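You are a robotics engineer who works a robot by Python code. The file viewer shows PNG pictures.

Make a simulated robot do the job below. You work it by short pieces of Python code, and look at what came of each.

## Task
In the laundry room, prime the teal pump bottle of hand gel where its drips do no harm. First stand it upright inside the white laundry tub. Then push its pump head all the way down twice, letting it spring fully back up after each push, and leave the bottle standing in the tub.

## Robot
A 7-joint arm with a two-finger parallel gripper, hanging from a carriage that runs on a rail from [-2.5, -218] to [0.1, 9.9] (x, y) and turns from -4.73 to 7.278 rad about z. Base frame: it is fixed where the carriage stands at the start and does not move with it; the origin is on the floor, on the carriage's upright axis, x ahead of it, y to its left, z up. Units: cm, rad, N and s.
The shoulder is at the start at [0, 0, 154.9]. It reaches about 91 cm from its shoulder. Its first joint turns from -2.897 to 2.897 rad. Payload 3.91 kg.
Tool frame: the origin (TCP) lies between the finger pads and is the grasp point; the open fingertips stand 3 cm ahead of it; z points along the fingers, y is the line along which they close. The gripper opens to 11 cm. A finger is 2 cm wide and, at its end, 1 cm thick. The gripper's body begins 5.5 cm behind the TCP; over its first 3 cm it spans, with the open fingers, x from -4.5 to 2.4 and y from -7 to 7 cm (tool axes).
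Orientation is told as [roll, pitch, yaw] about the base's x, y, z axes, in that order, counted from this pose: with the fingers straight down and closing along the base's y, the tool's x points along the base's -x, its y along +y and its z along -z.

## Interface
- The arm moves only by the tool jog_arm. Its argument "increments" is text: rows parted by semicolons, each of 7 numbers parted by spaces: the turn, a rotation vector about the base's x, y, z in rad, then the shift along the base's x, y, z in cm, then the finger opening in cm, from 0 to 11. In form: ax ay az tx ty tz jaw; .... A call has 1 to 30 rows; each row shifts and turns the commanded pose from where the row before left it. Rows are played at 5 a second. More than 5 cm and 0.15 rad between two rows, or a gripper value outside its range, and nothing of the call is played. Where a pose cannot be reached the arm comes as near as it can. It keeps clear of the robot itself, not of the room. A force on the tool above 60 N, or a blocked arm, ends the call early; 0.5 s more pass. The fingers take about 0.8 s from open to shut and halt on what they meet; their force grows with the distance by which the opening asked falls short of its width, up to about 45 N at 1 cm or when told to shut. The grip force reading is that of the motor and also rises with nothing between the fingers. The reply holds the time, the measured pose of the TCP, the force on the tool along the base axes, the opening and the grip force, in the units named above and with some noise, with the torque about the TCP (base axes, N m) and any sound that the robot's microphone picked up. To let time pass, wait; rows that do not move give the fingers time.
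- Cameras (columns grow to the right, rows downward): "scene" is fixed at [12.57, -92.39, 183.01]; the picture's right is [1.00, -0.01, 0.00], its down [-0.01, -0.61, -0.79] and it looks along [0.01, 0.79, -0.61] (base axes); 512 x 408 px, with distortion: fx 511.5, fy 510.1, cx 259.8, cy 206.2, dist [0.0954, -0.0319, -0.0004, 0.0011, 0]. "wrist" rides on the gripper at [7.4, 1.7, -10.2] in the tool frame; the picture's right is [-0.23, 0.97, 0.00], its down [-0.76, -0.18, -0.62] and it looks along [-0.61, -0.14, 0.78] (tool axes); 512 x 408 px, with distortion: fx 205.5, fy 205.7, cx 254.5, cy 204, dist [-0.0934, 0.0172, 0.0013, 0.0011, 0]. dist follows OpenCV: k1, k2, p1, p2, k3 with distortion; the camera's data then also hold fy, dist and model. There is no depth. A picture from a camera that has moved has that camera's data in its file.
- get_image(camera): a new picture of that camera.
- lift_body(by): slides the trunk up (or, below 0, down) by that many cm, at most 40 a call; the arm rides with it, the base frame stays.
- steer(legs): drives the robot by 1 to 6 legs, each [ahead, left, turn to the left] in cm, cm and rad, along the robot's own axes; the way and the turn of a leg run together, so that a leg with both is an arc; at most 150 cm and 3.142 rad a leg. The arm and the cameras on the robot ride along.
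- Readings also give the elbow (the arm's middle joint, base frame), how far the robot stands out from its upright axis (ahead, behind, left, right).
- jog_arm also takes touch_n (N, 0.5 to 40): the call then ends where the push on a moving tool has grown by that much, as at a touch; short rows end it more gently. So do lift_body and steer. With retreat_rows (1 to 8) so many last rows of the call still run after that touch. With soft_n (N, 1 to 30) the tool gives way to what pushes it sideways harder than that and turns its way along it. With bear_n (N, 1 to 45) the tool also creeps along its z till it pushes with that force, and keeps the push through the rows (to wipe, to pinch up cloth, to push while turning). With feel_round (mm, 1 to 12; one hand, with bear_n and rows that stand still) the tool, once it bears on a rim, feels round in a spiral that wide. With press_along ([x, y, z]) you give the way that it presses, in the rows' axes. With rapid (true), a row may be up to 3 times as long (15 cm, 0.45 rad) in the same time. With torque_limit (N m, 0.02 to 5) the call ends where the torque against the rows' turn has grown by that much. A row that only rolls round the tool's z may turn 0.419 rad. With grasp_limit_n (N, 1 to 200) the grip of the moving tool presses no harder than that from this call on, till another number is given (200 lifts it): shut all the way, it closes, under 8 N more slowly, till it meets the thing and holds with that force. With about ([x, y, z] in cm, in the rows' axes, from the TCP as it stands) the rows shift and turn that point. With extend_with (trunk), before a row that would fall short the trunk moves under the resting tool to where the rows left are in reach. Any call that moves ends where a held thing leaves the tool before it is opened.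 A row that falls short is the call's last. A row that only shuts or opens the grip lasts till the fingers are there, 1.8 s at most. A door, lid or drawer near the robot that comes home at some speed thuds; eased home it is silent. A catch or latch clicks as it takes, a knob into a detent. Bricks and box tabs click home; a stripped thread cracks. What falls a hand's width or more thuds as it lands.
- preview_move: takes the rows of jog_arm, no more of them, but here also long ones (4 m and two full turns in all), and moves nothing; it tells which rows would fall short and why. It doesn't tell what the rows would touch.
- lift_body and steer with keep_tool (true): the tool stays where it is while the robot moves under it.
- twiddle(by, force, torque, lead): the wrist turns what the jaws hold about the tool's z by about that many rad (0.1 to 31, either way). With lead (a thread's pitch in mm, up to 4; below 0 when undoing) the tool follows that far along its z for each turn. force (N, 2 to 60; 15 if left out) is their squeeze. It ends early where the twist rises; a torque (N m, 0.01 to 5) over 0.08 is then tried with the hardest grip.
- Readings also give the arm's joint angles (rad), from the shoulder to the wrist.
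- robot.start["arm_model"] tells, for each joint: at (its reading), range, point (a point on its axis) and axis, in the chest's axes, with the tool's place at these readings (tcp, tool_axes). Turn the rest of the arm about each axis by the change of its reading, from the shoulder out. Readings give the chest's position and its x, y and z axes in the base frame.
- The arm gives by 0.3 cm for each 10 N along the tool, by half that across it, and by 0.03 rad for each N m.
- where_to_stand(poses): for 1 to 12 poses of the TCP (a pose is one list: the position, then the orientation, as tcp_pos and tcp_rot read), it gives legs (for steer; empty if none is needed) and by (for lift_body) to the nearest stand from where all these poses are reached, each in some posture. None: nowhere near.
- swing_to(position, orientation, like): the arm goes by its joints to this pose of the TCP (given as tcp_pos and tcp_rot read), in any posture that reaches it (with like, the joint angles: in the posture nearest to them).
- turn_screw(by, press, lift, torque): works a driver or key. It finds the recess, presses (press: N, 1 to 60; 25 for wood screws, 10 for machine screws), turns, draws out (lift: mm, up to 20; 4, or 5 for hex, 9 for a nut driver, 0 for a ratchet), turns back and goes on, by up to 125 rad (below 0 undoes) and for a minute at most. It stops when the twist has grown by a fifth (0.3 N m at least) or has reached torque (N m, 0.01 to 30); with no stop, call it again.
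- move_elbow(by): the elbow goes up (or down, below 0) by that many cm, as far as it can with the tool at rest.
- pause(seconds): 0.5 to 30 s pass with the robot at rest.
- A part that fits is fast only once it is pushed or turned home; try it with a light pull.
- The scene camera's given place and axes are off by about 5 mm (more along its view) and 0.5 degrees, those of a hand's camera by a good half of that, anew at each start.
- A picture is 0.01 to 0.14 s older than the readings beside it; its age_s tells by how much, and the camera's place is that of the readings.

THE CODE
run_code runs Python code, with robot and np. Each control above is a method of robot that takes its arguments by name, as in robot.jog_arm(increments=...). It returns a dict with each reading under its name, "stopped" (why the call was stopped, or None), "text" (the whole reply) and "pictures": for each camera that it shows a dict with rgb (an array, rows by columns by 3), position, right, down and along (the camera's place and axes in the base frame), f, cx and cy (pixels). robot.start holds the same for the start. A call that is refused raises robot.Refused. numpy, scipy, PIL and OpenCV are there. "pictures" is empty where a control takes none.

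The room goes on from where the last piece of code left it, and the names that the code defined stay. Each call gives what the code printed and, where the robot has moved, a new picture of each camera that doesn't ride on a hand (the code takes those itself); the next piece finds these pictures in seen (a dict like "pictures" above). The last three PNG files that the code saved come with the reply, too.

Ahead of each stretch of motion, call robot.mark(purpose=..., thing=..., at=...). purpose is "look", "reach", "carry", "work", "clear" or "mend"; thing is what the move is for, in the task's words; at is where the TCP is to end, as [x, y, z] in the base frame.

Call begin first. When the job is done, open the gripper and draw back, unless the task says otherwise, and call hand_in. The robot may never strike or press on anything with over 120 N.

Request:
begin()

```text
The code runs in /workdir/runs/start0.
clock: 0.0
tcp_pos: [3.6, 52.49, 133.46]
tcp_rot: [-0.001, 0.0, 0.0]
contact_force: [-0.2, 0.0, -0.1]
wrist_torque: [-0.03, 0.0, -0.01]
gripper_width: 10.98
grip_force: 0.1
joint angles: [-2.318, 1.457, 1.487, 1.67, -1.466, -1.665, 0.656]
elbow: [-21.32, 28.74, 151.13]
trunk travel left (down, up): [-47.1, 10.9]
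robot x, y, heading: [-0.18, -0.07, -0.004]
stands out: [29.0, 28.9, 59.4, 10.0]
chest position: [0.01, -0.09, 154.88]
chest axes: [[1.0, 0.0, 0.0], [0.0, 1.0, 0.0], [0.0, 0.0, 1.0]]
at 0 s; pictures: scene
```

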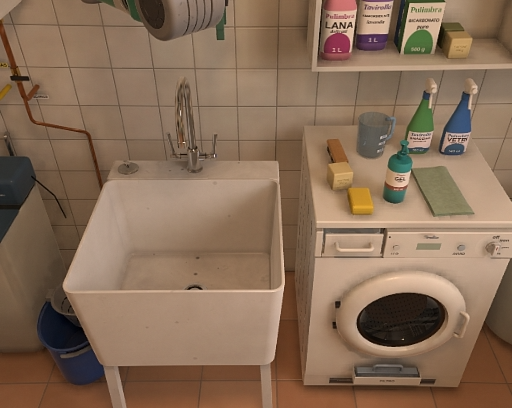

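```python
from PIL import Image
import cv2
print({k:v for k,v in robot.start.items() if k!='pictures'})
s=robot.get_image(camera='scene'); w=robot.get_image(camera='wrist')
S=s['pictures']['scene']; W=w['pictures']['wrist']
for P in (S,W): print({k:v for k,v in P.items() if k!='rgb'})
Image.fromarray(S['rgb']).resize((1536,1224),Image.LANCZOS).save('s.png')
Image.fromarray(W['rgb']).resize((1536,1224),Image.LANCZOS).save('w.png')
Image.fromarray(S['rgb'][110:230,330:470]).resize((1260,1080),Image.BICUBIC).save('c.png')
```

```text
{'stopped': None, 'text': 'clock: 0.0\ntcp_pos: [3.6, 52.49, 133.46]\ntcp_rot: [-0.001, 0.0, 0.0]\ncontact_force: [-0.2, 0.0, -0.1]\nwrist_torque: [-0.03, 0.0, -0.01]\ngripper_width: 10.98\ngrip_force: 0.1\njoint angles: [-2.318, 1.457, 1.487, 1.67, -1.466, -1.665, 0.656]\nelbow: [-21.32, 28.74, 151.13]\ntrunk travel left (down, up): [-47.1, 10.9]\nrobot x, y, heading: [-0.18, -0.07, -0.004]\nstands out: [29.0, 28.9, 59.4, 10.0]\nchest position: [0.01, -0.09, 154.88]\nchest axes: [[1.0, 0.0, 0.0], [0.0, 1.0, 0.0], [0.0, 0.0, 1.0]]', 'clock': 0.0, 'tcp_pos': [3.6, 52.49, 133.46], 'tcp_rot': [-0.001, 0.0, 0.0], 'contact_force': [-0.2, 0.0, -0.1], 'wrist_torque': [-0.03, 0.0, -0.01], 'gripper_width': 10.98, 'grip_force': 0.1, 'joint angles': [-2.318, 1.457, 1.487, 1.67, -1.466, -1.665, 0.656], 'elbow': [-21.32, 28.74, 151.13], 'trunk travel left (down, up)': [-47.1, 10.9], 'robot x, y, heading': [-0.18, -0.07, -0.004], 'stands out': [29.0, 28.9, 59.4, 10.0], 'chest position': [0.01, -0.09, 154.88], 'chest axes': [[1.0, 0.0, 0.0], [0.0, 1.0, 0.0], [0.0, 0.0, 1.0]], 'arm_model': {'at': [-2.31832, 1.45718, 1.48789, 1.67011, -1.4659, -1.66504, 0.65712], 'range': [[-2.86234, 2.86234], [-1.15192, 2.16421], [-2.56563, 2.56563], [0.03491, 2.56563], [-2.86234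, 2.86234], [-2.00713, 2.00713], [-3.00197, 3.00197]], 'point': [[0.0, 0.0, 10.28], [0.0, 0.0, 0.0], [-7.21, 7.77, -1.21], [-21.3, 28.48, -3.72], [-14.87, 38.16, -3.09], [3.58, 52.42, -0.91], [3.57, 52.41, -7.91]], 'axis': [[0.0, 0.0, -1.0], [0.7333, 0.6799, 0.0], [-0.6755, 0.7286, -0.1134], [0.1376, -0.0266, -0.9901], [0.7878, 0.6088, 0.0931], [0.6115, -0.7913, 0.0004], [-0.0005, -0.0009, -1.0]], 'slides': [False, False, False, False, False, False, False], 'tcp': [3.57, 52.4, -21.41], 'tool_axes': [[-1.0, -0.0008, 0.0005], [-0.0008, 1.0, -0.0009], [-0.0005, -0.0009, -1.0]]}}
{'position': array([ 12.57, -92.39, 183.01]), 'right': array([ 0.9999, -0.0129,  0.    ]), 'down': array([-0.0079, -0.6137, -0.7895]), 'along': array([ 0.0102,  0.7895, -0.6137]), 'f': 511.5, 'cx': 259.8, 'cy': 206.2, 'fy': 510.1, 'dist': array([ 0.0954, -0.0319, -0.0004,  0.0011,  0.    ]), 'model': 'radial', 'age_s': 0.103}
{'position': array([ -3.76,  54.19, 143.81]), 'right': array([ 2.254e-01,  9.742e-01, -2.000e-04]), 'down': array([ 0.7618, -0.1761,  0.6235]), 'along': array([ 0.6074, -0.1408, -0.7818]), 'f': 205.5, 'cx': 254.5, 'cy': 204.0, 'fy': 205.7, 'dist': array([-0.0934,  0.0172,  0.0013,  0.0011,  0.    ]), 'model': 'radial', 'age_s': 0.031}
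at 0 s; pictures: s.png, w.png, c.png
```

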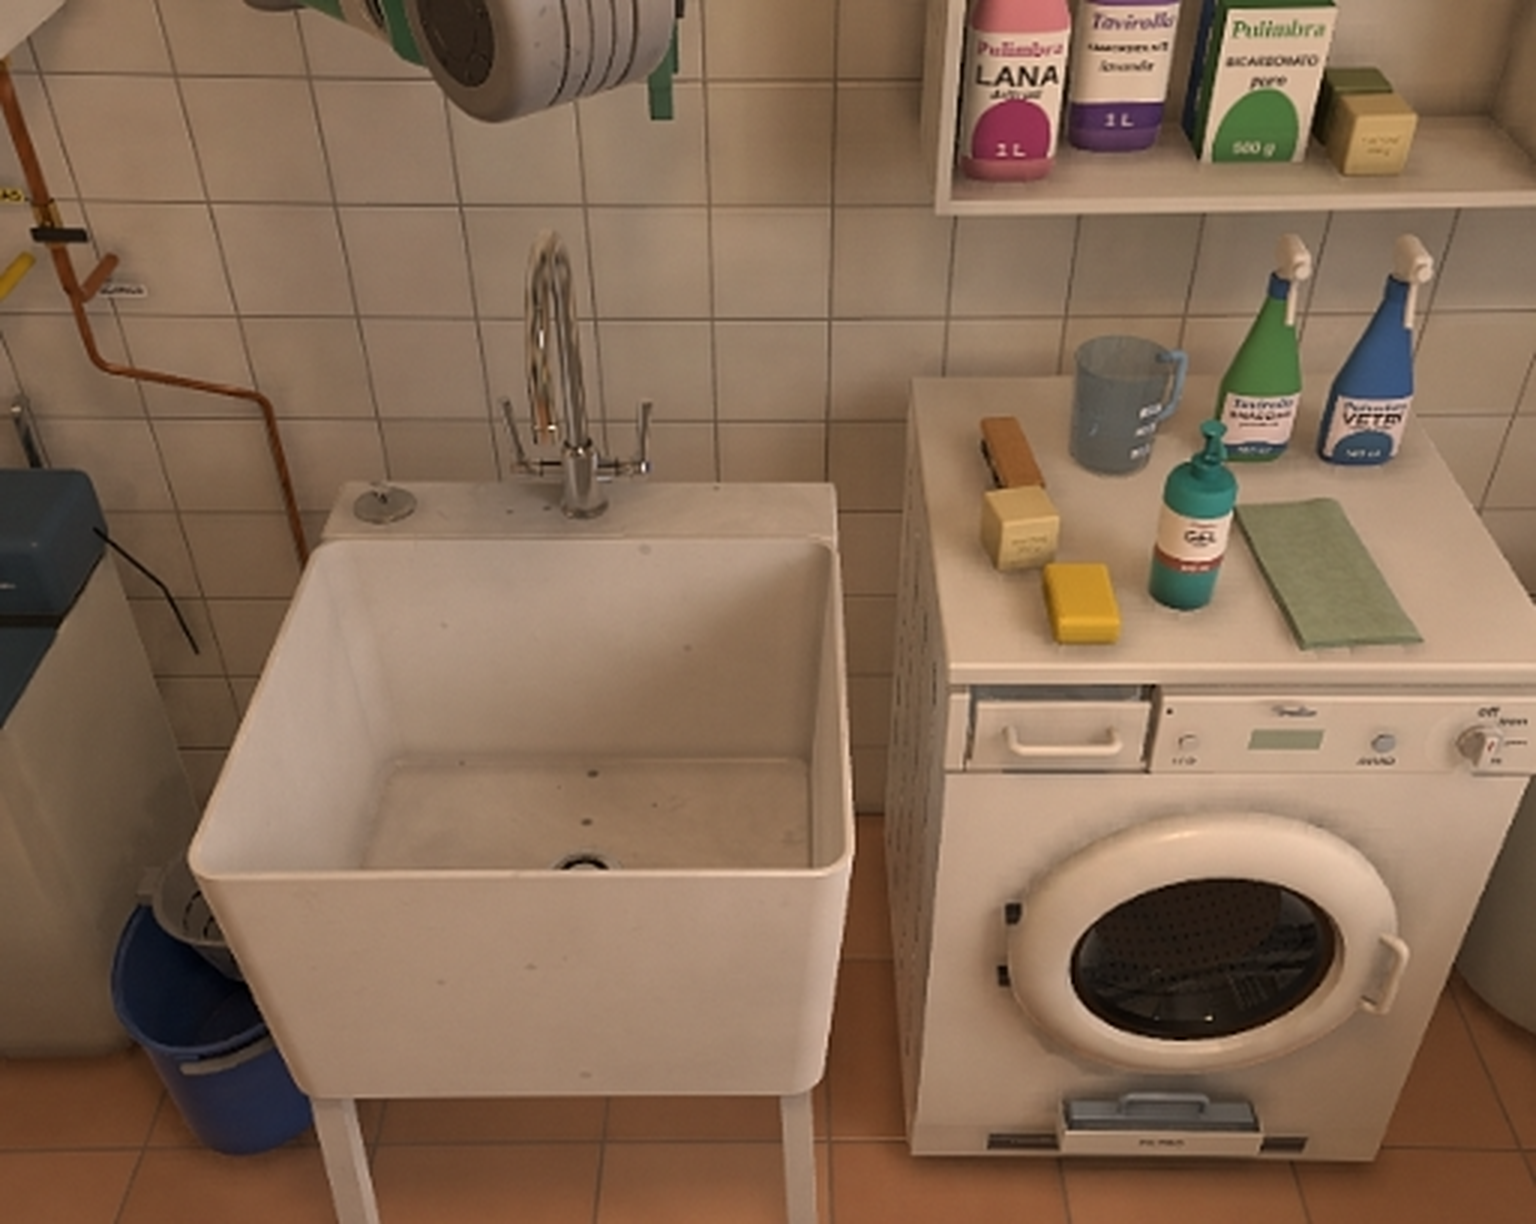

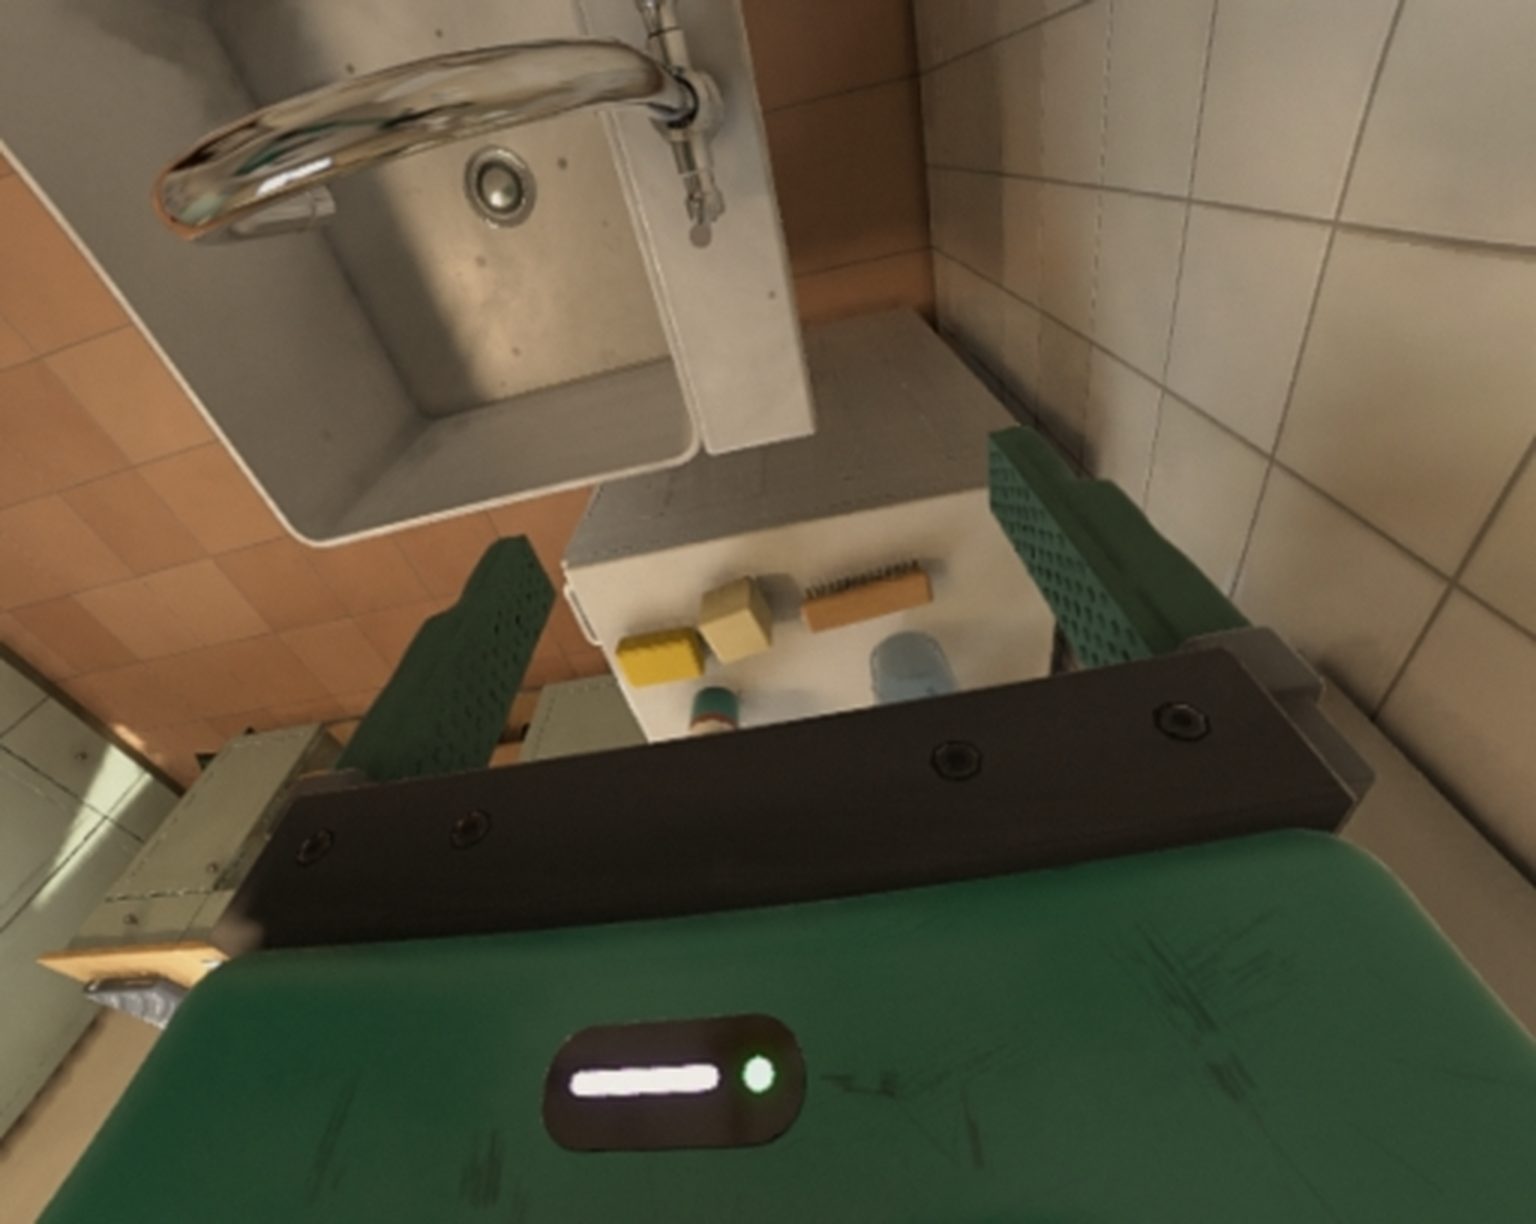

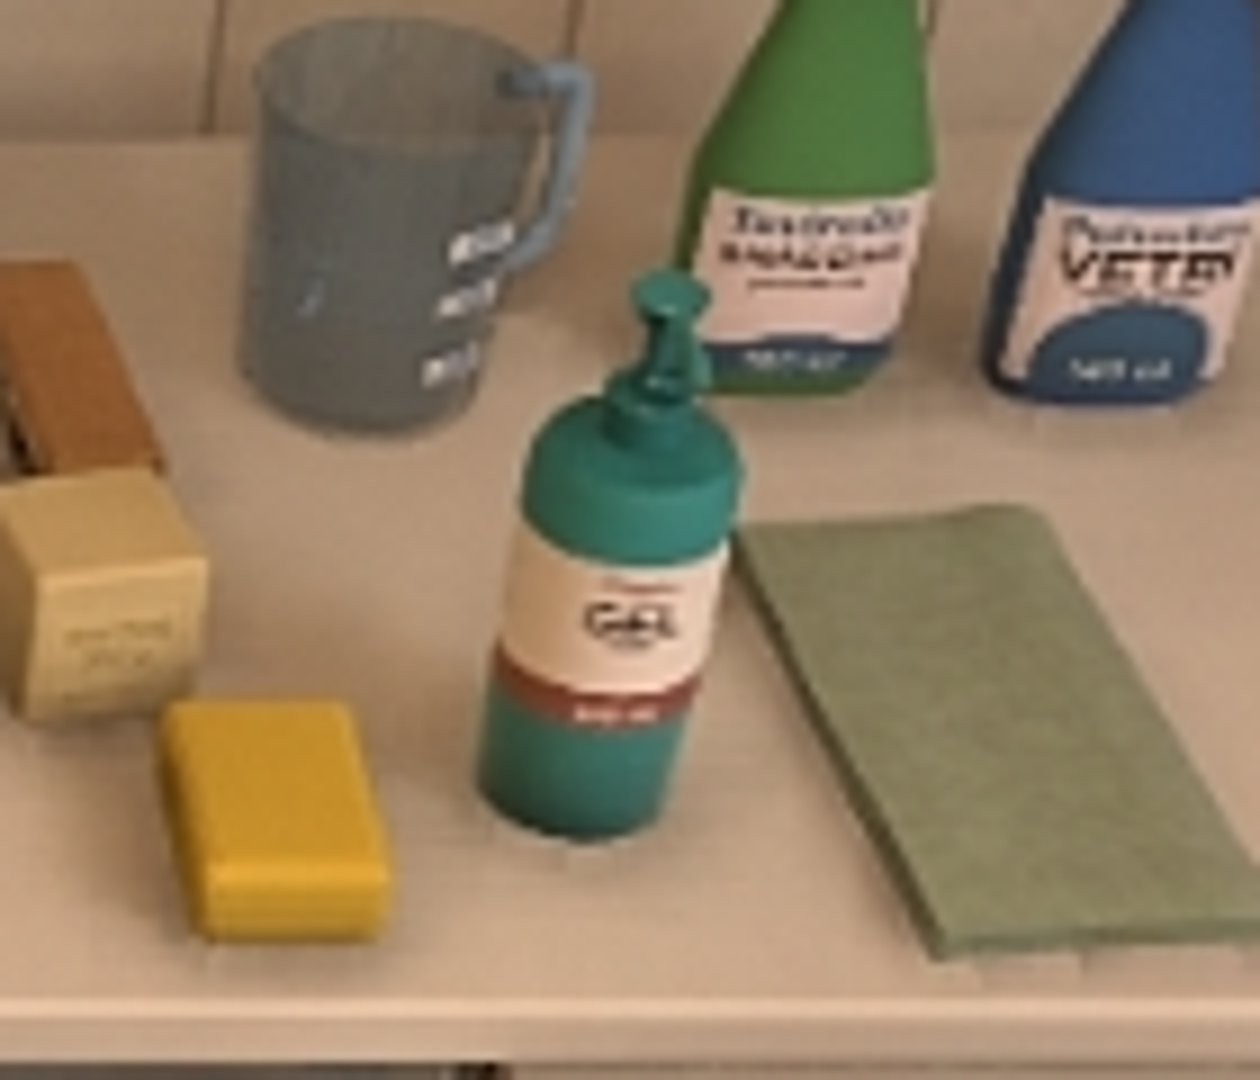

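```python
def ray(P,u,v):
    K=np.array([[P['f'],0,P['cx']],[0,P['fy'],P['cy']],[0,0,1.]])
    x,y=cv2.undistortPointsIter(np.array([[[u,v]]],float),K,np.array(P['dist'],float),None,None,(3,100,1e-9))[0,0]
    d=x*P['right']+y*P['down']+P['along']; return np.array(P['position'],float),d/np.linalg.norm(d)
def proj(P,X):
    X=np.atleast_2d(np.array(X,float))-P['position']
    C=np.stack([X@P['right'],X@P['down'],X@P['along']],1)
    K=np.array([[P['f'],0,P['cx']],[0,P['fy'],P['cy']],[0,0,1.]])
    return cv2.projectPoints(C,np.zeros(3),np.zeros(3),K,np.array(P['dist'],float))[0][:,0]
def tri(*rs):
    A=0;b=0
    for o,d in rs:
        M=np.eye(3)-np.outer(d,d);A=A+M;b=b+M@o
    X=np.linalg.solve(A,b)
    return X.round(2),[round(float(np.linalg.norm(np.cross(X-o,d))),2) for o,d in rs]
def r3(P,X,Y): return ray(P,(X+.5)/3-.5,(Y+.5)/3-.5)
def onz(r,z): o,d=r; return (o+d*(z-o[2])/d[2]).round(2)
def ony(r,y): o,d=r; return (o+d*(y-o[1])/d[1]).round(2)
F={'drain':((583,870),(499,187)),'tubFR':((845,870),(312,543)),'deckBR':((834,484),(815,432)),'deckFR':((836,535),(708,453)),'washFL':((950,665),(568,568)),'botbase':((1182,588),(715,705)),'tapbase':((585,508),(690,100)),'spout':((545,440),(325,205)),'spongeFRtop':((1118,622),(634,686)),'spongeBRtop':((1106,564),(704,675)),'brushBR':((1014,418),(932,600)),'leverR':((648,404),(700,236)),'soapFR':((1058,516),(724,661))}
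for k,(a,b) in F.items(): print(k,tri(r3(S,*a),r3(W,*b)))
print('floor',onz(r3(S,912,1155),0),onz(r3(S,1375,1160),0),onz(r3(S,870,815),0))
```

```text
drain (array([-7.56, 22.89, 59.17]), [0.23, 0.23])
tubFR (array([18.94, -3.62, 87.23]), [0.2, 0.2])
deckBR (array([19.91, 53.85, 88.38]), [0.67, 0.67])
deckFR (array([19.65, 43.47, 88.56]), [0.72, 0.72])
washFL (array([30.1 , 23.64, 86.6 ]), [0.7, 0.7])
botbase (array([54.82, 34.16, 87.61]), [0.87, 0.87])
tapbase (array([-7.59, 49.64, 88.5 ]), [0.38, 0.38])
spout (array([ -7.56,  31.68, 108.05]), [0.25, 0.25])
spongeFRtop (array([46.63, 26.  , 89.86]), [0.64, 0.64])
spongeBRtop (array([46.91, 35.19, 90.03]), [0.88, 0.88])
brushBR (array([41.04, 63.16, 90.8 ]), [1.02, 1.02])
leverR (array([  0.12,  49.39, 101.67]), [0.35, 0.35])
soapFR (array([42.26, 39.19, 93.33]), [0.88, 0.88])
floor [31.58 26.5   0.  ] [92.24 25.9   0.  ] [29.85 89.65  0.  ]
at 0 s; pictures: none, as the robot has not moved
```

```python
def avg(cam,n=8):
    Ps=[robot.get_image(camera=cam)['pictures'][cam] for _ in range(n)]
    P=dict(Ps[-1]); P['rgb']=np.mean([p['rgb'] for p in Ps],0).round().astype(np.uint8); return P
def crop(P,u0,v0,u1,v1,k,name,pts=None):
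    im=np.array(Image.fromarray(P['rgb'][v0:v1,u0:u1]).resize(((u1-u0)*k,(v1-v0)*k),Image.LANCZOS))
    if pts is not None:
        for u,v in proj(P,pts):
            cv2.circle(im,(int(round((u-u0+.5)*k-.5)),int(round((v-v0+.5)*k-.5))),1,(255,0,0),-1)
    Image.fromarray(im).save(name)
def circ(x,y,z,r,n=48):
    a=np.linspace(0,2*np.pi,n,endpoint=False); return np.stack([x+r*np.cos(a),y+r*np.sin(a),z+0*a],1)
S0=avg('scene',4)
crop(S0,370,130,430,210,15,'c.png')
def rc(X,Y): return ray(S,330+(X+.5)/9-.5,110+(Y+.5)/9-.5)
for z in (85,86,86.6):
    L=onz(rc(477,765),z);R=onz(rc(668,790),z);Fr=onz(rc(580,840),z)
    c=(L+R)/2
    print(z,L,R,Fr,c,np.linalg.norm(L-R))
    for n,p in dict(top=(670,293),collartop=(654,385),collarbot=(648,425),shoulder=(632,480)).items(): print('  ',n,ony(rc(*p),c[1]))
print('shelf',[ony(r3(S,940,212),y) for y in (60,65,70,75)])
print('taptop',[ony(r3(S,550,230),y) for y in (40,43,46)])
```

```text
85 [53.51 39.27 85.  ] [59.85 37.69 85.  ] [56.16 34.84 85.  ] [56.68 38.48 85.  ] 6.53391153904
   top [ 56.64  38.48 104.78]
   collartop [ 56.74  38.48 101.26]
   collarbot [56.81 38.48 99.69]
   shoulder [56.66 38.48 97.51]
86 [53.09 37.92 86.  ] [59.37 36.36 86.  ] [55.72 33.54 86.  ] [56.23 37.14 86.  ] 6.4708577483978065
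   top [ 56.19  37.14 105.58]
   collartop [ 56.29  37.14 102.1 ]
   collarbot [ 56.36  37.14 100.55]
   shoulder [56.21 37.14 98.39]
86.6 [52.84 37.12 86.6 ] [59.08 35.57 86.6 ] [55.45 32.76 86.6 ] [55.96  36.345 86.6  ] 6.429626738777293
   top [ 55.92  36.35 106.05]
   collartop [ 56.02  36.35 102.59]
   collarbot [ 56.09  36.35 101.05]
   shoulder [55.94 36.35 98.91]
shelf [array([ 31.07,  60.  , 118.05]), array([ 31.68,  65.  , 115.92]), array([ 32.29,  70.  , 113.79]), array([ 32.89,  75.  , 111.66])]
taptop [array([ -6.57,  40.  , 125.06]), array([ -7.01,  43.  , 123.74]), array([ -7.44,  46.  , 122.43])]
at 0 s; pictures: c.png
```

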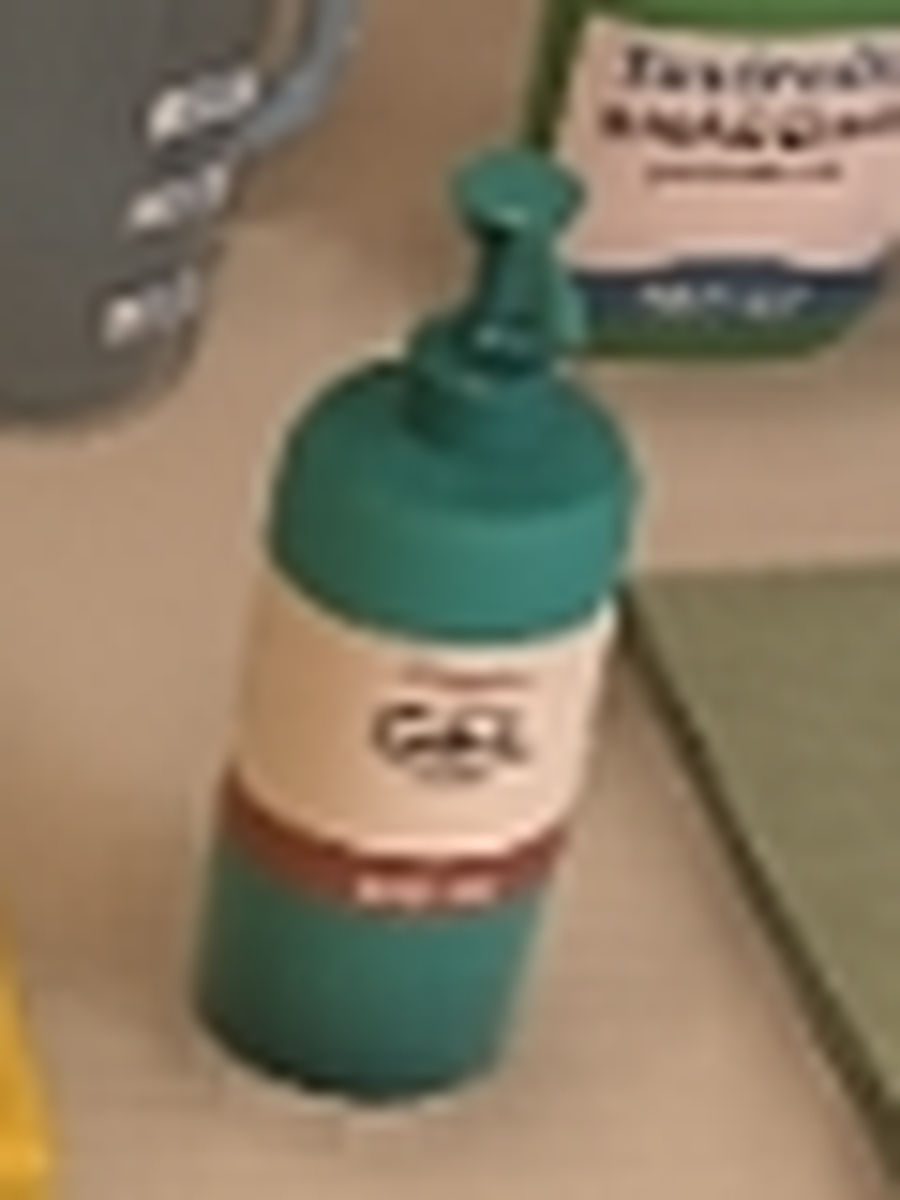

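```python
for yaw in (1.4,-1.74):
    poses=[[55.5,36,116,0,0,yaw],[55.5,36,103,0,0,yaw],[4,18,112,0,0,yaw],[4,18,76,0,0,yaw]]
    r=robot.where_to_stand(poses=poses); print(yaw,r['text'])
    r=robot.preview_move(increments=f"0 0 {yaw} 52 -16.5 -17 11; 0 0 0 0 0 -13 11; 0 0 0 0 0 10 11; 0 0 0 -51 -18 0 11; 0 0 0 0 0 -37 11"); print(r)
print('nozzle',[onz(ray(S0,370+(505+.5)/15-.5,130+(335+.5)/15-.5),z) for z in (104,104.5,105)])
# tub floor outline
print([onz(r3(S,*p),59.2) for p in ((392,760),(808,760))],[onz(r3(W,*p),59.2) for p in ((425,415),(670,358),(200,20))])
print([onz(r3(S,*p),87.5) for p in ((192,868),(325,542),(833,542))])
```

```text
1.4 legs: None
by: None
{'stopped': None, 'text': 'would fall short: row 2, 3, 5 (row 2: the arm is stretched; short by 6.2 cm and 0.0 rad; another posture of the arm reaches the last pose; with extend_with the robot looks for a place from which the rows are in reach)', 'would fall short': 'row 2, 3, 5 (row 2: the arm is stretched; short by 6.2 cm and 0.0 rad; another posture of the arm reaches the last pose; with extend_with the robot looks for a place from which the rows are in reach)', 'pictures': {}}
-1.74 legs: None
by: None
{'stopped': None, 'text': 'would fall short: row 2, 3, 5 (row 2: the arm is stretched; short by 6.2 cm and 0.0 rad; another posture of the arm reaches the last pose; with extend_with the robot looks for a place from which the rows are in reach)', 'would fall short': 'row 2, 3, 5 (row 2: the arm is stretched; short by 6.2 cm and 0.0 rad; another posture of the arm reaches the last pose; with extend_with the robot looks for a place from which the rows are in reach)', 'pictures': {}}
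nozzle [array([ 55.59,  34.34, 104.  ]), array([ 55.32,  33.54, 104.5 ]), array([ 55.05,  32.73, 105.  ])]
[array([-31.15,  40.64,  59.2 ]), array([17.52, 39.89, 59.2 ])] [array([15.28, -0.58, 59.2 ]), array([16.55, 36.45, 59.2 ]), array([-31.01,  -1.76,  59.2 ])]
[array([-35.08,  -2.56,  87.5 ]), array([-34.68,  44.75,  87.5 ]), array([20.04, 44.15, 87.5 ])]
at 0 s; pictures: scene
```

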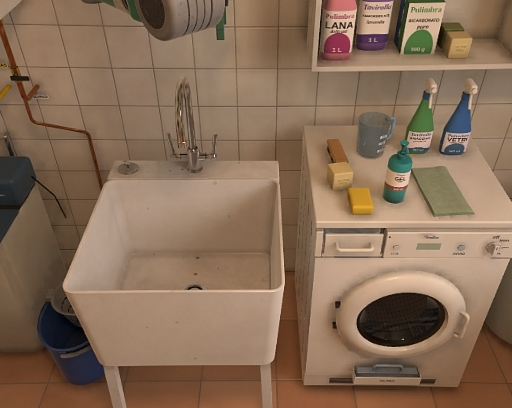

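```python
from scipy.spatial.transform import Rotation as Rot
AM=robot.start['arm_model']; q0=np.array(AM['at']); PT=np.array(AM['point']); AX=np.array(AM['axis']); RG=np.array(AM['range'])
def fk(q):
    R=np.eye(3);t=np.zeros(3);pts=[]
    for i in range(7):
        pts.append(R@PT[i]+t)
        Ri=Rot.from_rotvec(AX[i]/np.linalg.norm(AX[i])*(q[i]-q0[i])).as_matrix()
        t=R@(PT[i]-Ri@PT[i])+t; R=R@Ri
    return R@np.array(AM['tcp'])+t,R@np.array(AM['tool_axes']).T,np.array(pts)
for a in (0.035,.2,.4,.6,.8,1,1.5,2,2.3,2.565):
    q=q0.copy();q[3]=a;print(a,np.linalg.norm(fk(q)[2][5]).round(1))
print(fk(np.zeros(7))[2].round(1))
for poses in ([[55.5,36,116,0,0,1.35],[55.5,36,103,0,0,1.35]],[[4,18,110,0,0,1.35],[4,18,76,0,0,1.35]],[[55.5,36,103,0,0,1.35],[4,18,76,0,0,1.35]],[[55.5,36,103,0,0,1.35],[10,24,109,0,0,1.35],[4,20,76,0,0,1.35]]):
    print(poses,robot.where_to_stand(poses=poses)['text'])
```

```text
0.035 70.1
0.2 70.4
0.4 70.1
0.6 69.1
0.8 67.4
1 65.0
1.5 56.3
2 44.1
2.3 35.5
2.565 27.1
[[  0.    0.   10.3]
 [  0.    0.    0. ]
 [ -0.    0.  -10.7]
 [  3.8   0.  -35.6]
 [  0.    0.  -46.6]
 [  0.    0.  -70. ]
 [  0.    0.  -77. ]]
[[55.5, 36, 116, 0, 0, 1.35], [55.5, 36, 103, 0, 0, 1.35]] legs: [[0.11, 9.63, 0.0]]
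by: -20.0
[[4, 18, 110, 0, 0, 1.35], [4, 18, 76, 0, 0, 1.35]] legs: [[-0.08, -6.65, 0.0]]
by: -10.0
[[55.5, 36, 103, 0, 0, 1.35], [4, 18, 76, 0, 0, 1.35]] legs: [[0.11, 9.63, 0.0]]
by: -30.0
[[55.5, 36, 103, 0, 0, 1.35], [10, 24, 109, 0, 0, 1.35], [4, 20, 76, 0, 0, 1.35]] legs: []
by: -40.0
at 0 s; pictures: scene
```

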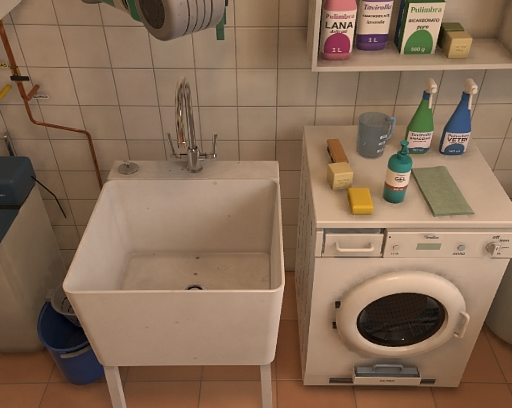

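```python
R0=np.diag([-1.,1,-1])
def Rof(rpy): return Rot.from_euler('xyz',rpy)
last=robot.start
def show(r):
    global last; last=r; print(r['text'])
def fmt(rows): return '; '.join(' '.join(f'{v:.4f}' for v in r) for r in rows)
def prof(n,ramp=3):
    v=np.minimum(1,np.minimum(np.arange(n)+.7,n-np.arange(n)-.3)/ramp); return np.r_[0,np.cumsum(v)/v.sum()]
def line(p1,rpy1,jaw,n,ramp=3,p0=None,rpy0=None):
    p0=np.array(last['tcp_pos'] if p0 is None else p0); rpy0=last['tcp_rot'] if rpy0 is None else rpy0
    rv=(Rof(rpy1)*Rof(rpy0).inv()).as_rotvec() if rpy1 is not None else np.zeros(3)
    return [np.r_[rv*d,(np.array(p1)-p0)*d,jaw] for d in np.diff(prof(n,ramp))]
print('shelf back',ony(r3(S,1490,118),89.6))
rows=line([55.2,34.3,133.5],[0,-0.23,1.33],11,15)
pv=robot.preview_move(increments=fmt(rows)); print(pv['text'])
if 'row' not in str(pv.get('would fall short')).replace('no row',''):
    robot.mark(purpose='reach',thing='teal pump bottle',at=[55.5,36,103])
    show(robot.jog_arm(increments=fmt(rows)))
    W1=avg('wrist',3)
    Image.fromarray(W1['rgb']).resize((1536,1224),Image.LANCZOS).save('w.png')
```

```text
shelf back [ 98.51  89.6  115.77]
every row is in reach
clock: 3.5
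tcp_pos: [55.15, 34.18, 133.46]
tcp_rot: [-0.001, -0.23, 1.334]
contact_force: [0.4, 1.5, 0.1]
wrist_torque: [0.02, -0.01, 0.0]
gripper_width: 10.98
grip_force: 0.1
joint angles: [-1.094, 1.445, 1.428, 1.222, -1.175, -1.63, -1.428]
elbow: [19.62, 29.93, 150.85]
joints allow a turn about the tool's z of: [4.363, -2.443]
trunk travel left (down, up): [-47.1, 10.9]
robot x, y, heading: [-0.18, -0.07, -0.004]
stands out: [62.2, 9.5, 37.8, 9.5]
chest position: [0.01, -0.09, 154.87]
chest axes: [[1.0, 0.0, 0.0], [0.0, 1.0, 0.0], [0.0, 0.0, 1.0]]
at 3 s; pictures: scene, w.png
```

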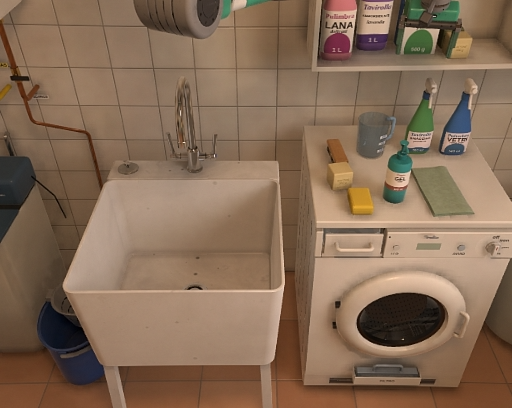

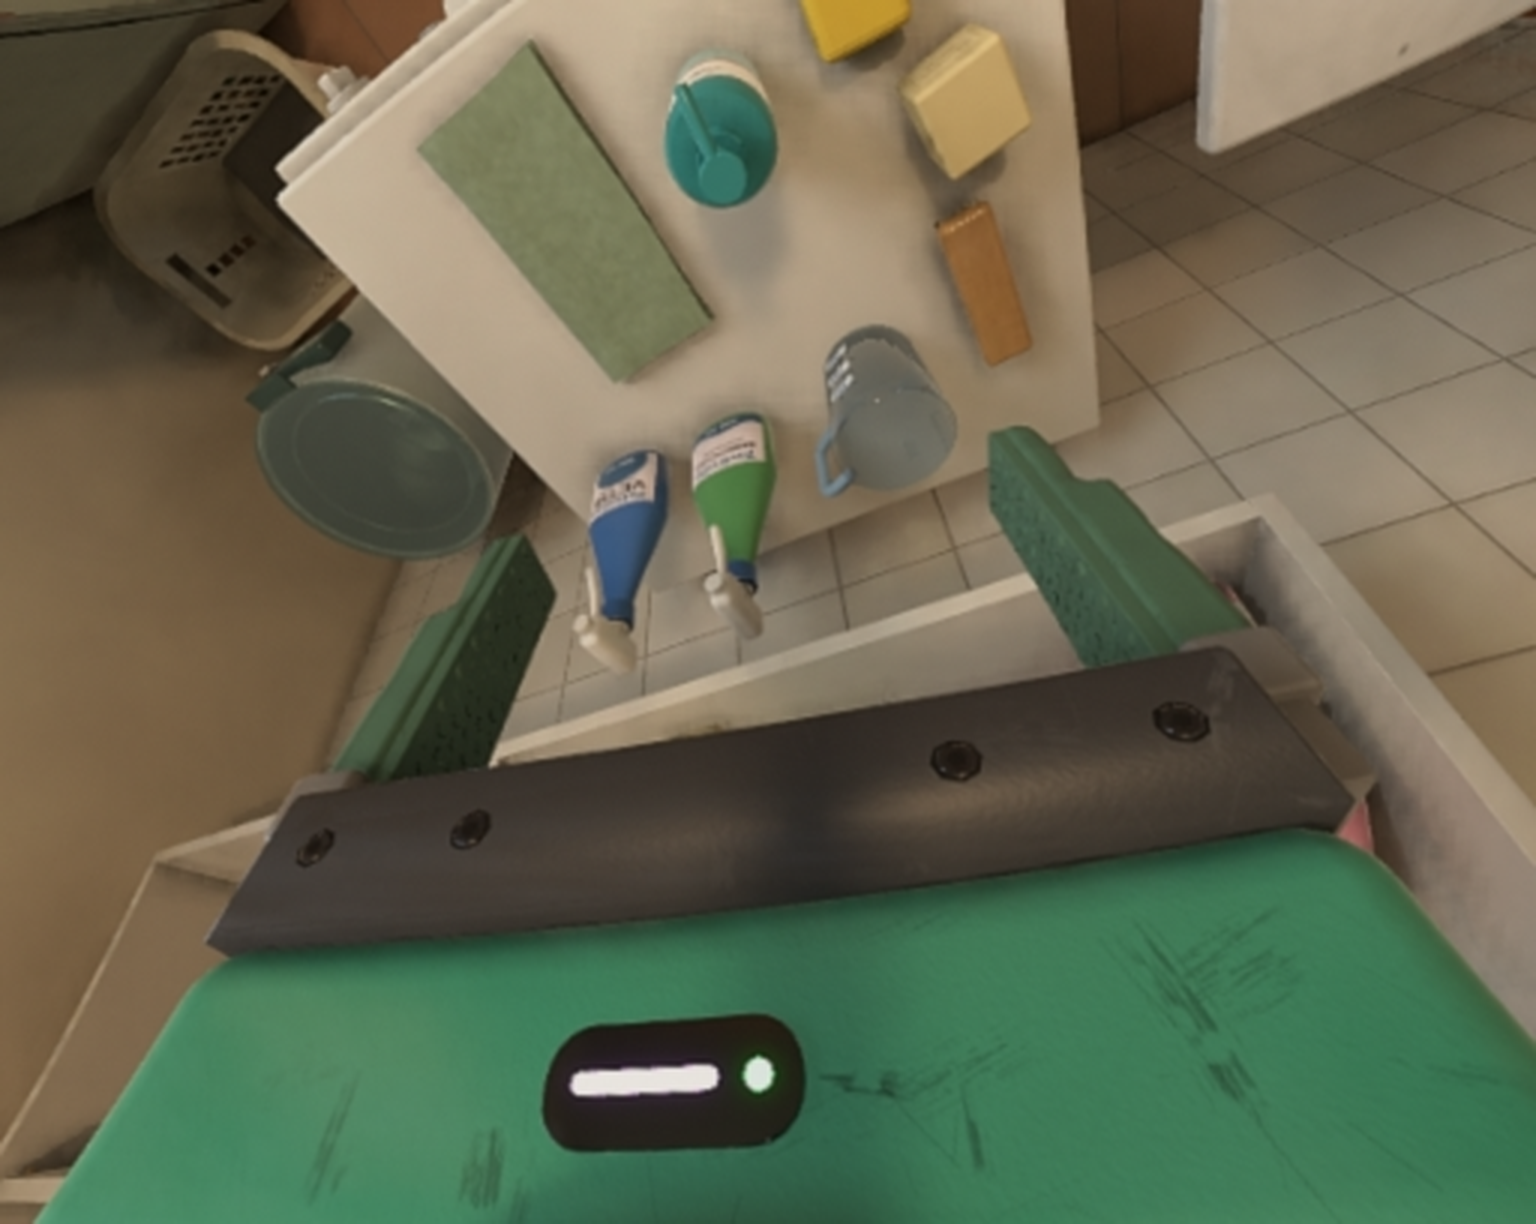

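```python
def rs(X,Y): return ray(S0,370+(X+.5)/15-.5,130+(Y+.5)/15-.5)
print('head',tri(rs(516,187),r3(W1,722,177)))
print('brush',tri(r3(W,932,600),r3(W1,993,365)),'soap',tri(r3(W,724,661),r3(W1,915,105)))
robot.mark(purpose='reach',thing='teal pump bottle',at=[55.5,36,103])
show(robot.lift_body(by=-20))
W2=avg('wrist',3); st2=last
Image.fromarray(W2['rgb']).resize((1536,1224),Image.LANCZOS).save('w.png')
crop(W1,210,10,270,80,15,'c1.png')
```

```text
head (array([ 55.23,  33.39, 107.82]), [0.31, 0.31])
brush (array([42.38, 63.52, 87.89]), [0.28, 0.28]) soap (array([43.56, 38.8 , 90.91]), [0.46, 0.46])
clock: 6.5
tcp_pos: [55.17, 34.15, 113.57]
tcp_rot: [0.002, -0.229, 1.331]
contact_force: [0.2, -0.3, -0.8]
wrist_torque: [-0.05, -0.02, -0.03]
gripper_width: 10.98
grip_force: 0.1
joint angles: [-1.094, 1.44, 1.419, 1.222, -1.166, -1.635, -1.421]
elbow: [19.6, 29.68, 130.71]
trunk travel left (down, up): [-27.1, 30.9]
robot x, y, heading: [-0.18, -0.07, -0.004]
stands out: [62.2, 9.6, 37.8, 9.5]
chest position: [-0.14, -0.13, 134.9]
chest axes: [[1.0, 0.0, 0.0], [0.0, 1.0, 0.0], [0.0, 0.0, 1.0]]
at 6 s; pictures: scene, w.png, c1.png
```

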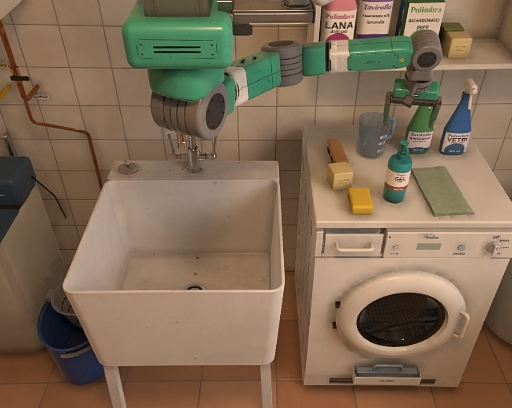

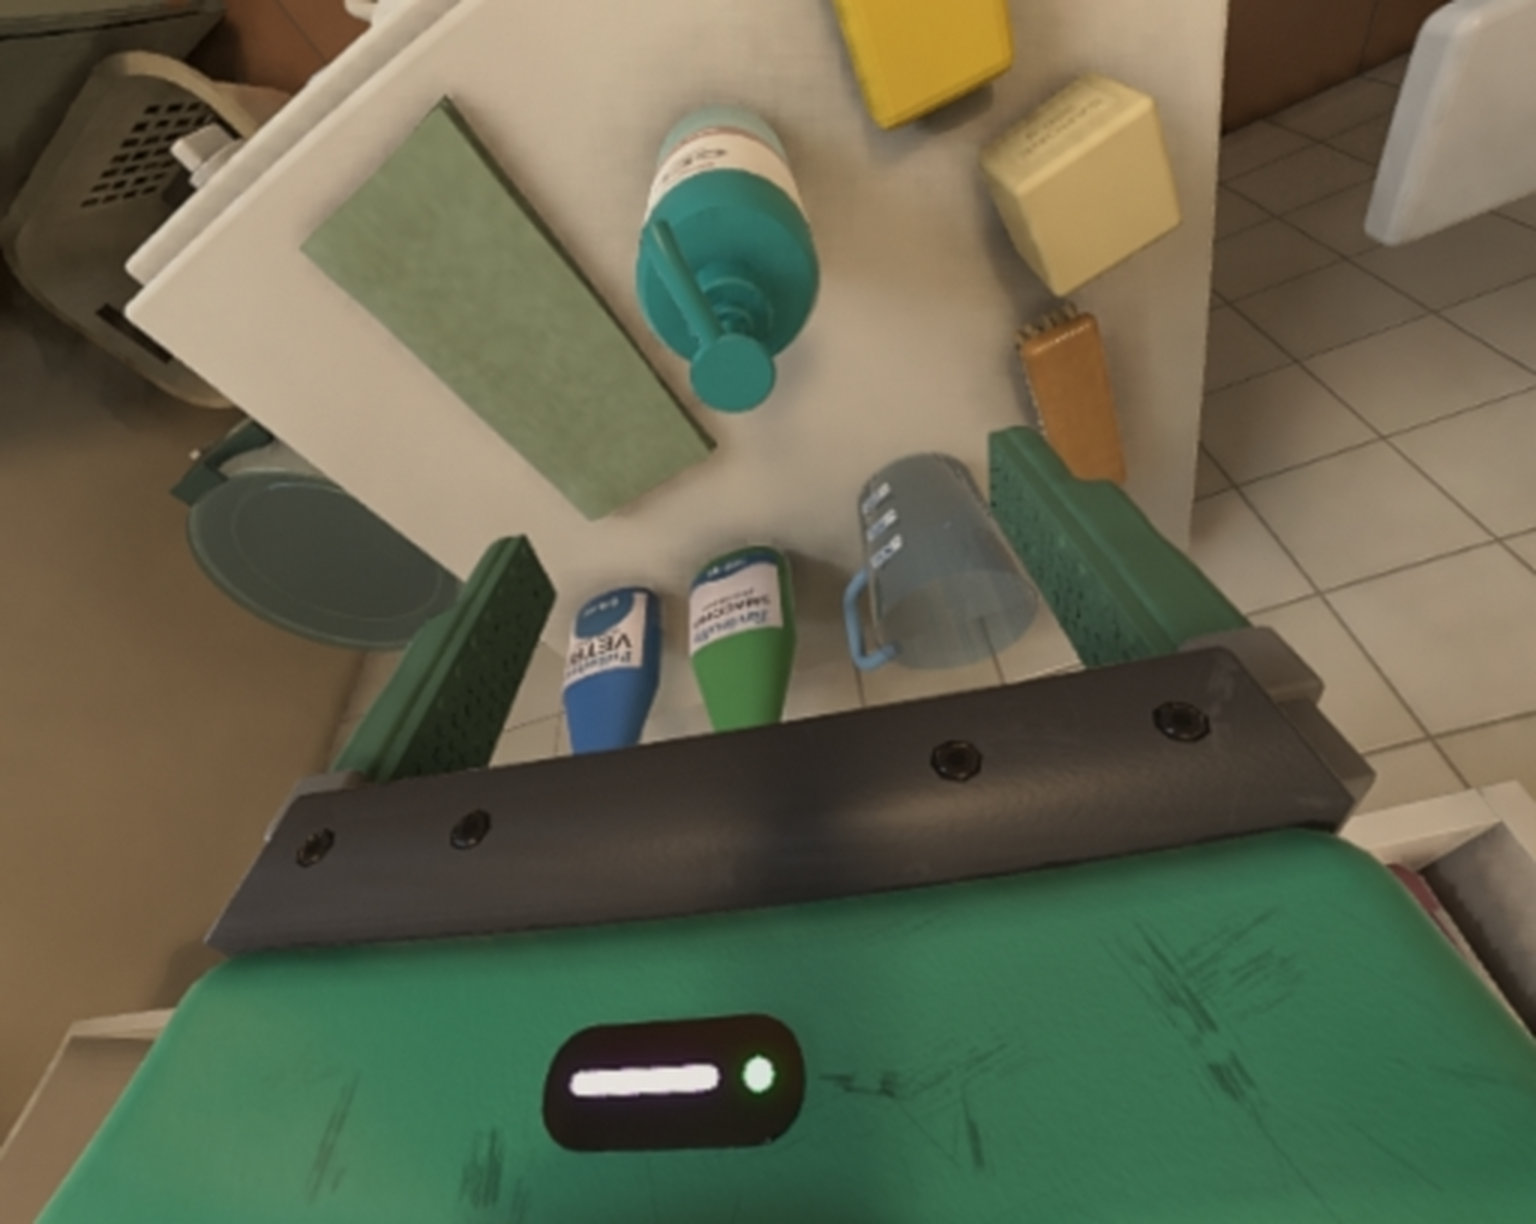

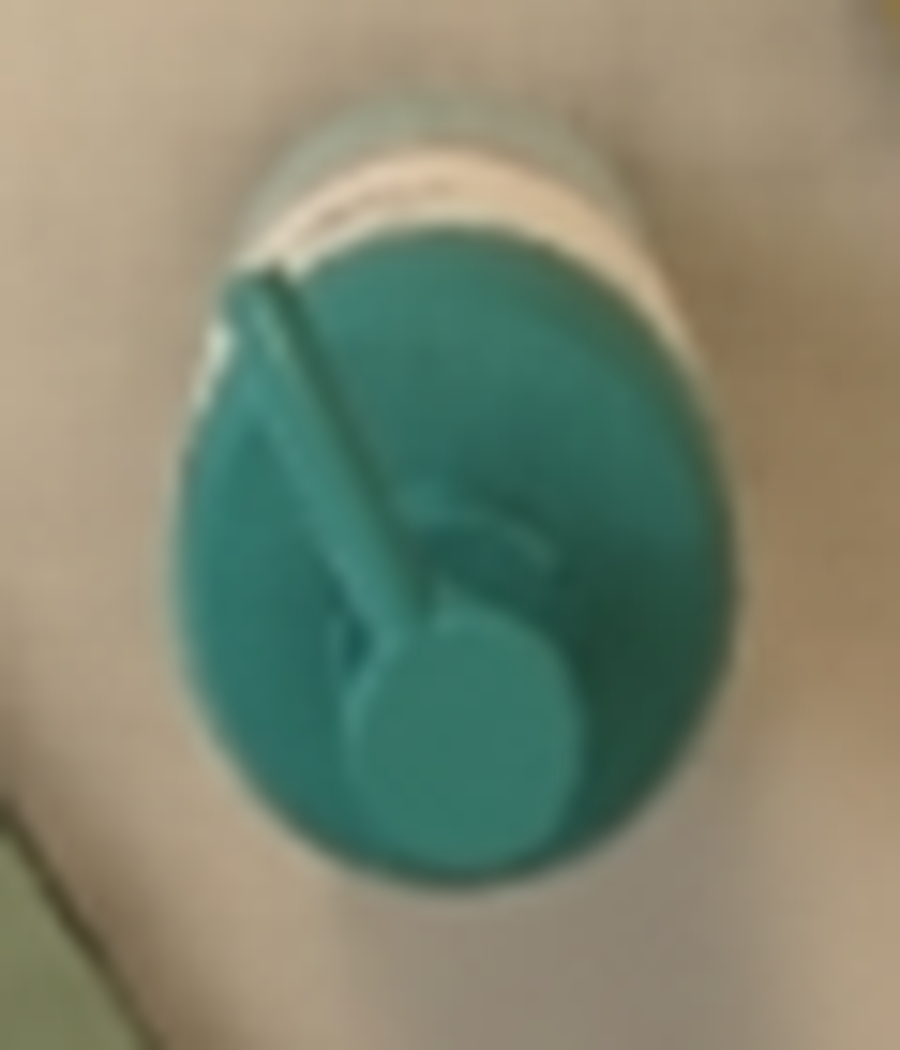

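```python
def rk(P,u0,v0,k,X,Y): return ray(P,u0+(X+.5)/k-.5,v0+(Y+.5)/k-.5)
print('head',tri(rk(W1,210,10,15,466,738),r3(W2,733,373)))
print('nozzle',tri(rk(W1,210,10,15,250,280),r3(W2,655,224)))
for n,a,b in (('cloth1',(418,150),(302,247)),('cloth2',(618,381),(593,520)),('cloth3',(713,320),(716,449)),('washFR',(280,203),(128,310)),('soap',(953,179),(1060,296))):
    print(n,tri(r3(W1,*a),r3(W2,*b)))
print('cloth in scene', [onz(r3(S,*p),85.5) for p in ((1421,638),(1335,499),(1236,506))])
crop(W2,200,25,290,145,10,'c.png')
S2=avg('scene',4); crop(S2,365,70,455,210,8,'s.png')
# fingertips check
def toolR(r): return Rof(r['tcp_rot']).as_matrix()@R0
Rt=toolR(st2);pt=np.array(st2['tcp_pos'])
for x in (1,-1):
    for y in (5.5,-5.5): print(x,y,(proj(W2,pt+Rt@[x,y,3])[0]+.5)*3-.5, (proj(S2,pt+Rt@[x,y,3])[0]-[365,70]+.5)*8-.5)
```

```text
head (array([ 55.88,  34.25, 104.05]), [0.09, 0.09])
nozzle (array([ 56.01,  29.89, 102.22]), [0.07, 0.07])
cloth1 (array([78.35, 25.26, 84.34]), [0.13, 0.13])
cloth2 (array([76.17, 49.36, 85.7 ]), [0.02, 0.02])
cloth3 (array([65.04, 49.07, 84.32]), [0.11, 0.11])
washFR (array([91.63, 21.89, 83.77]), [0.23, 0.23])
soap (array([42.43, 44.75, 91.13]), [0.2, 0.2])
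cloth in scene [array([78.41, 29.19, 85.5 ]), array([77.44, 54.6 , 85.5 ]), array([66.07, 53.41, 85.5 ])]
1 5.5 [991.43745632 439.20590958] [168.81864792 491.86958833]
1 -5.5 [541.81612911 533.17882717] [495.40051198 525.42077597]
-1 5.5 [992.46966608 514.77939652] [173.08183739 453.9923007 ]
-1 -5.5 [573.95229929 595.22640049] [497.05467628 486.62731479]
at 6 s; pictures: c.png, s.png
```

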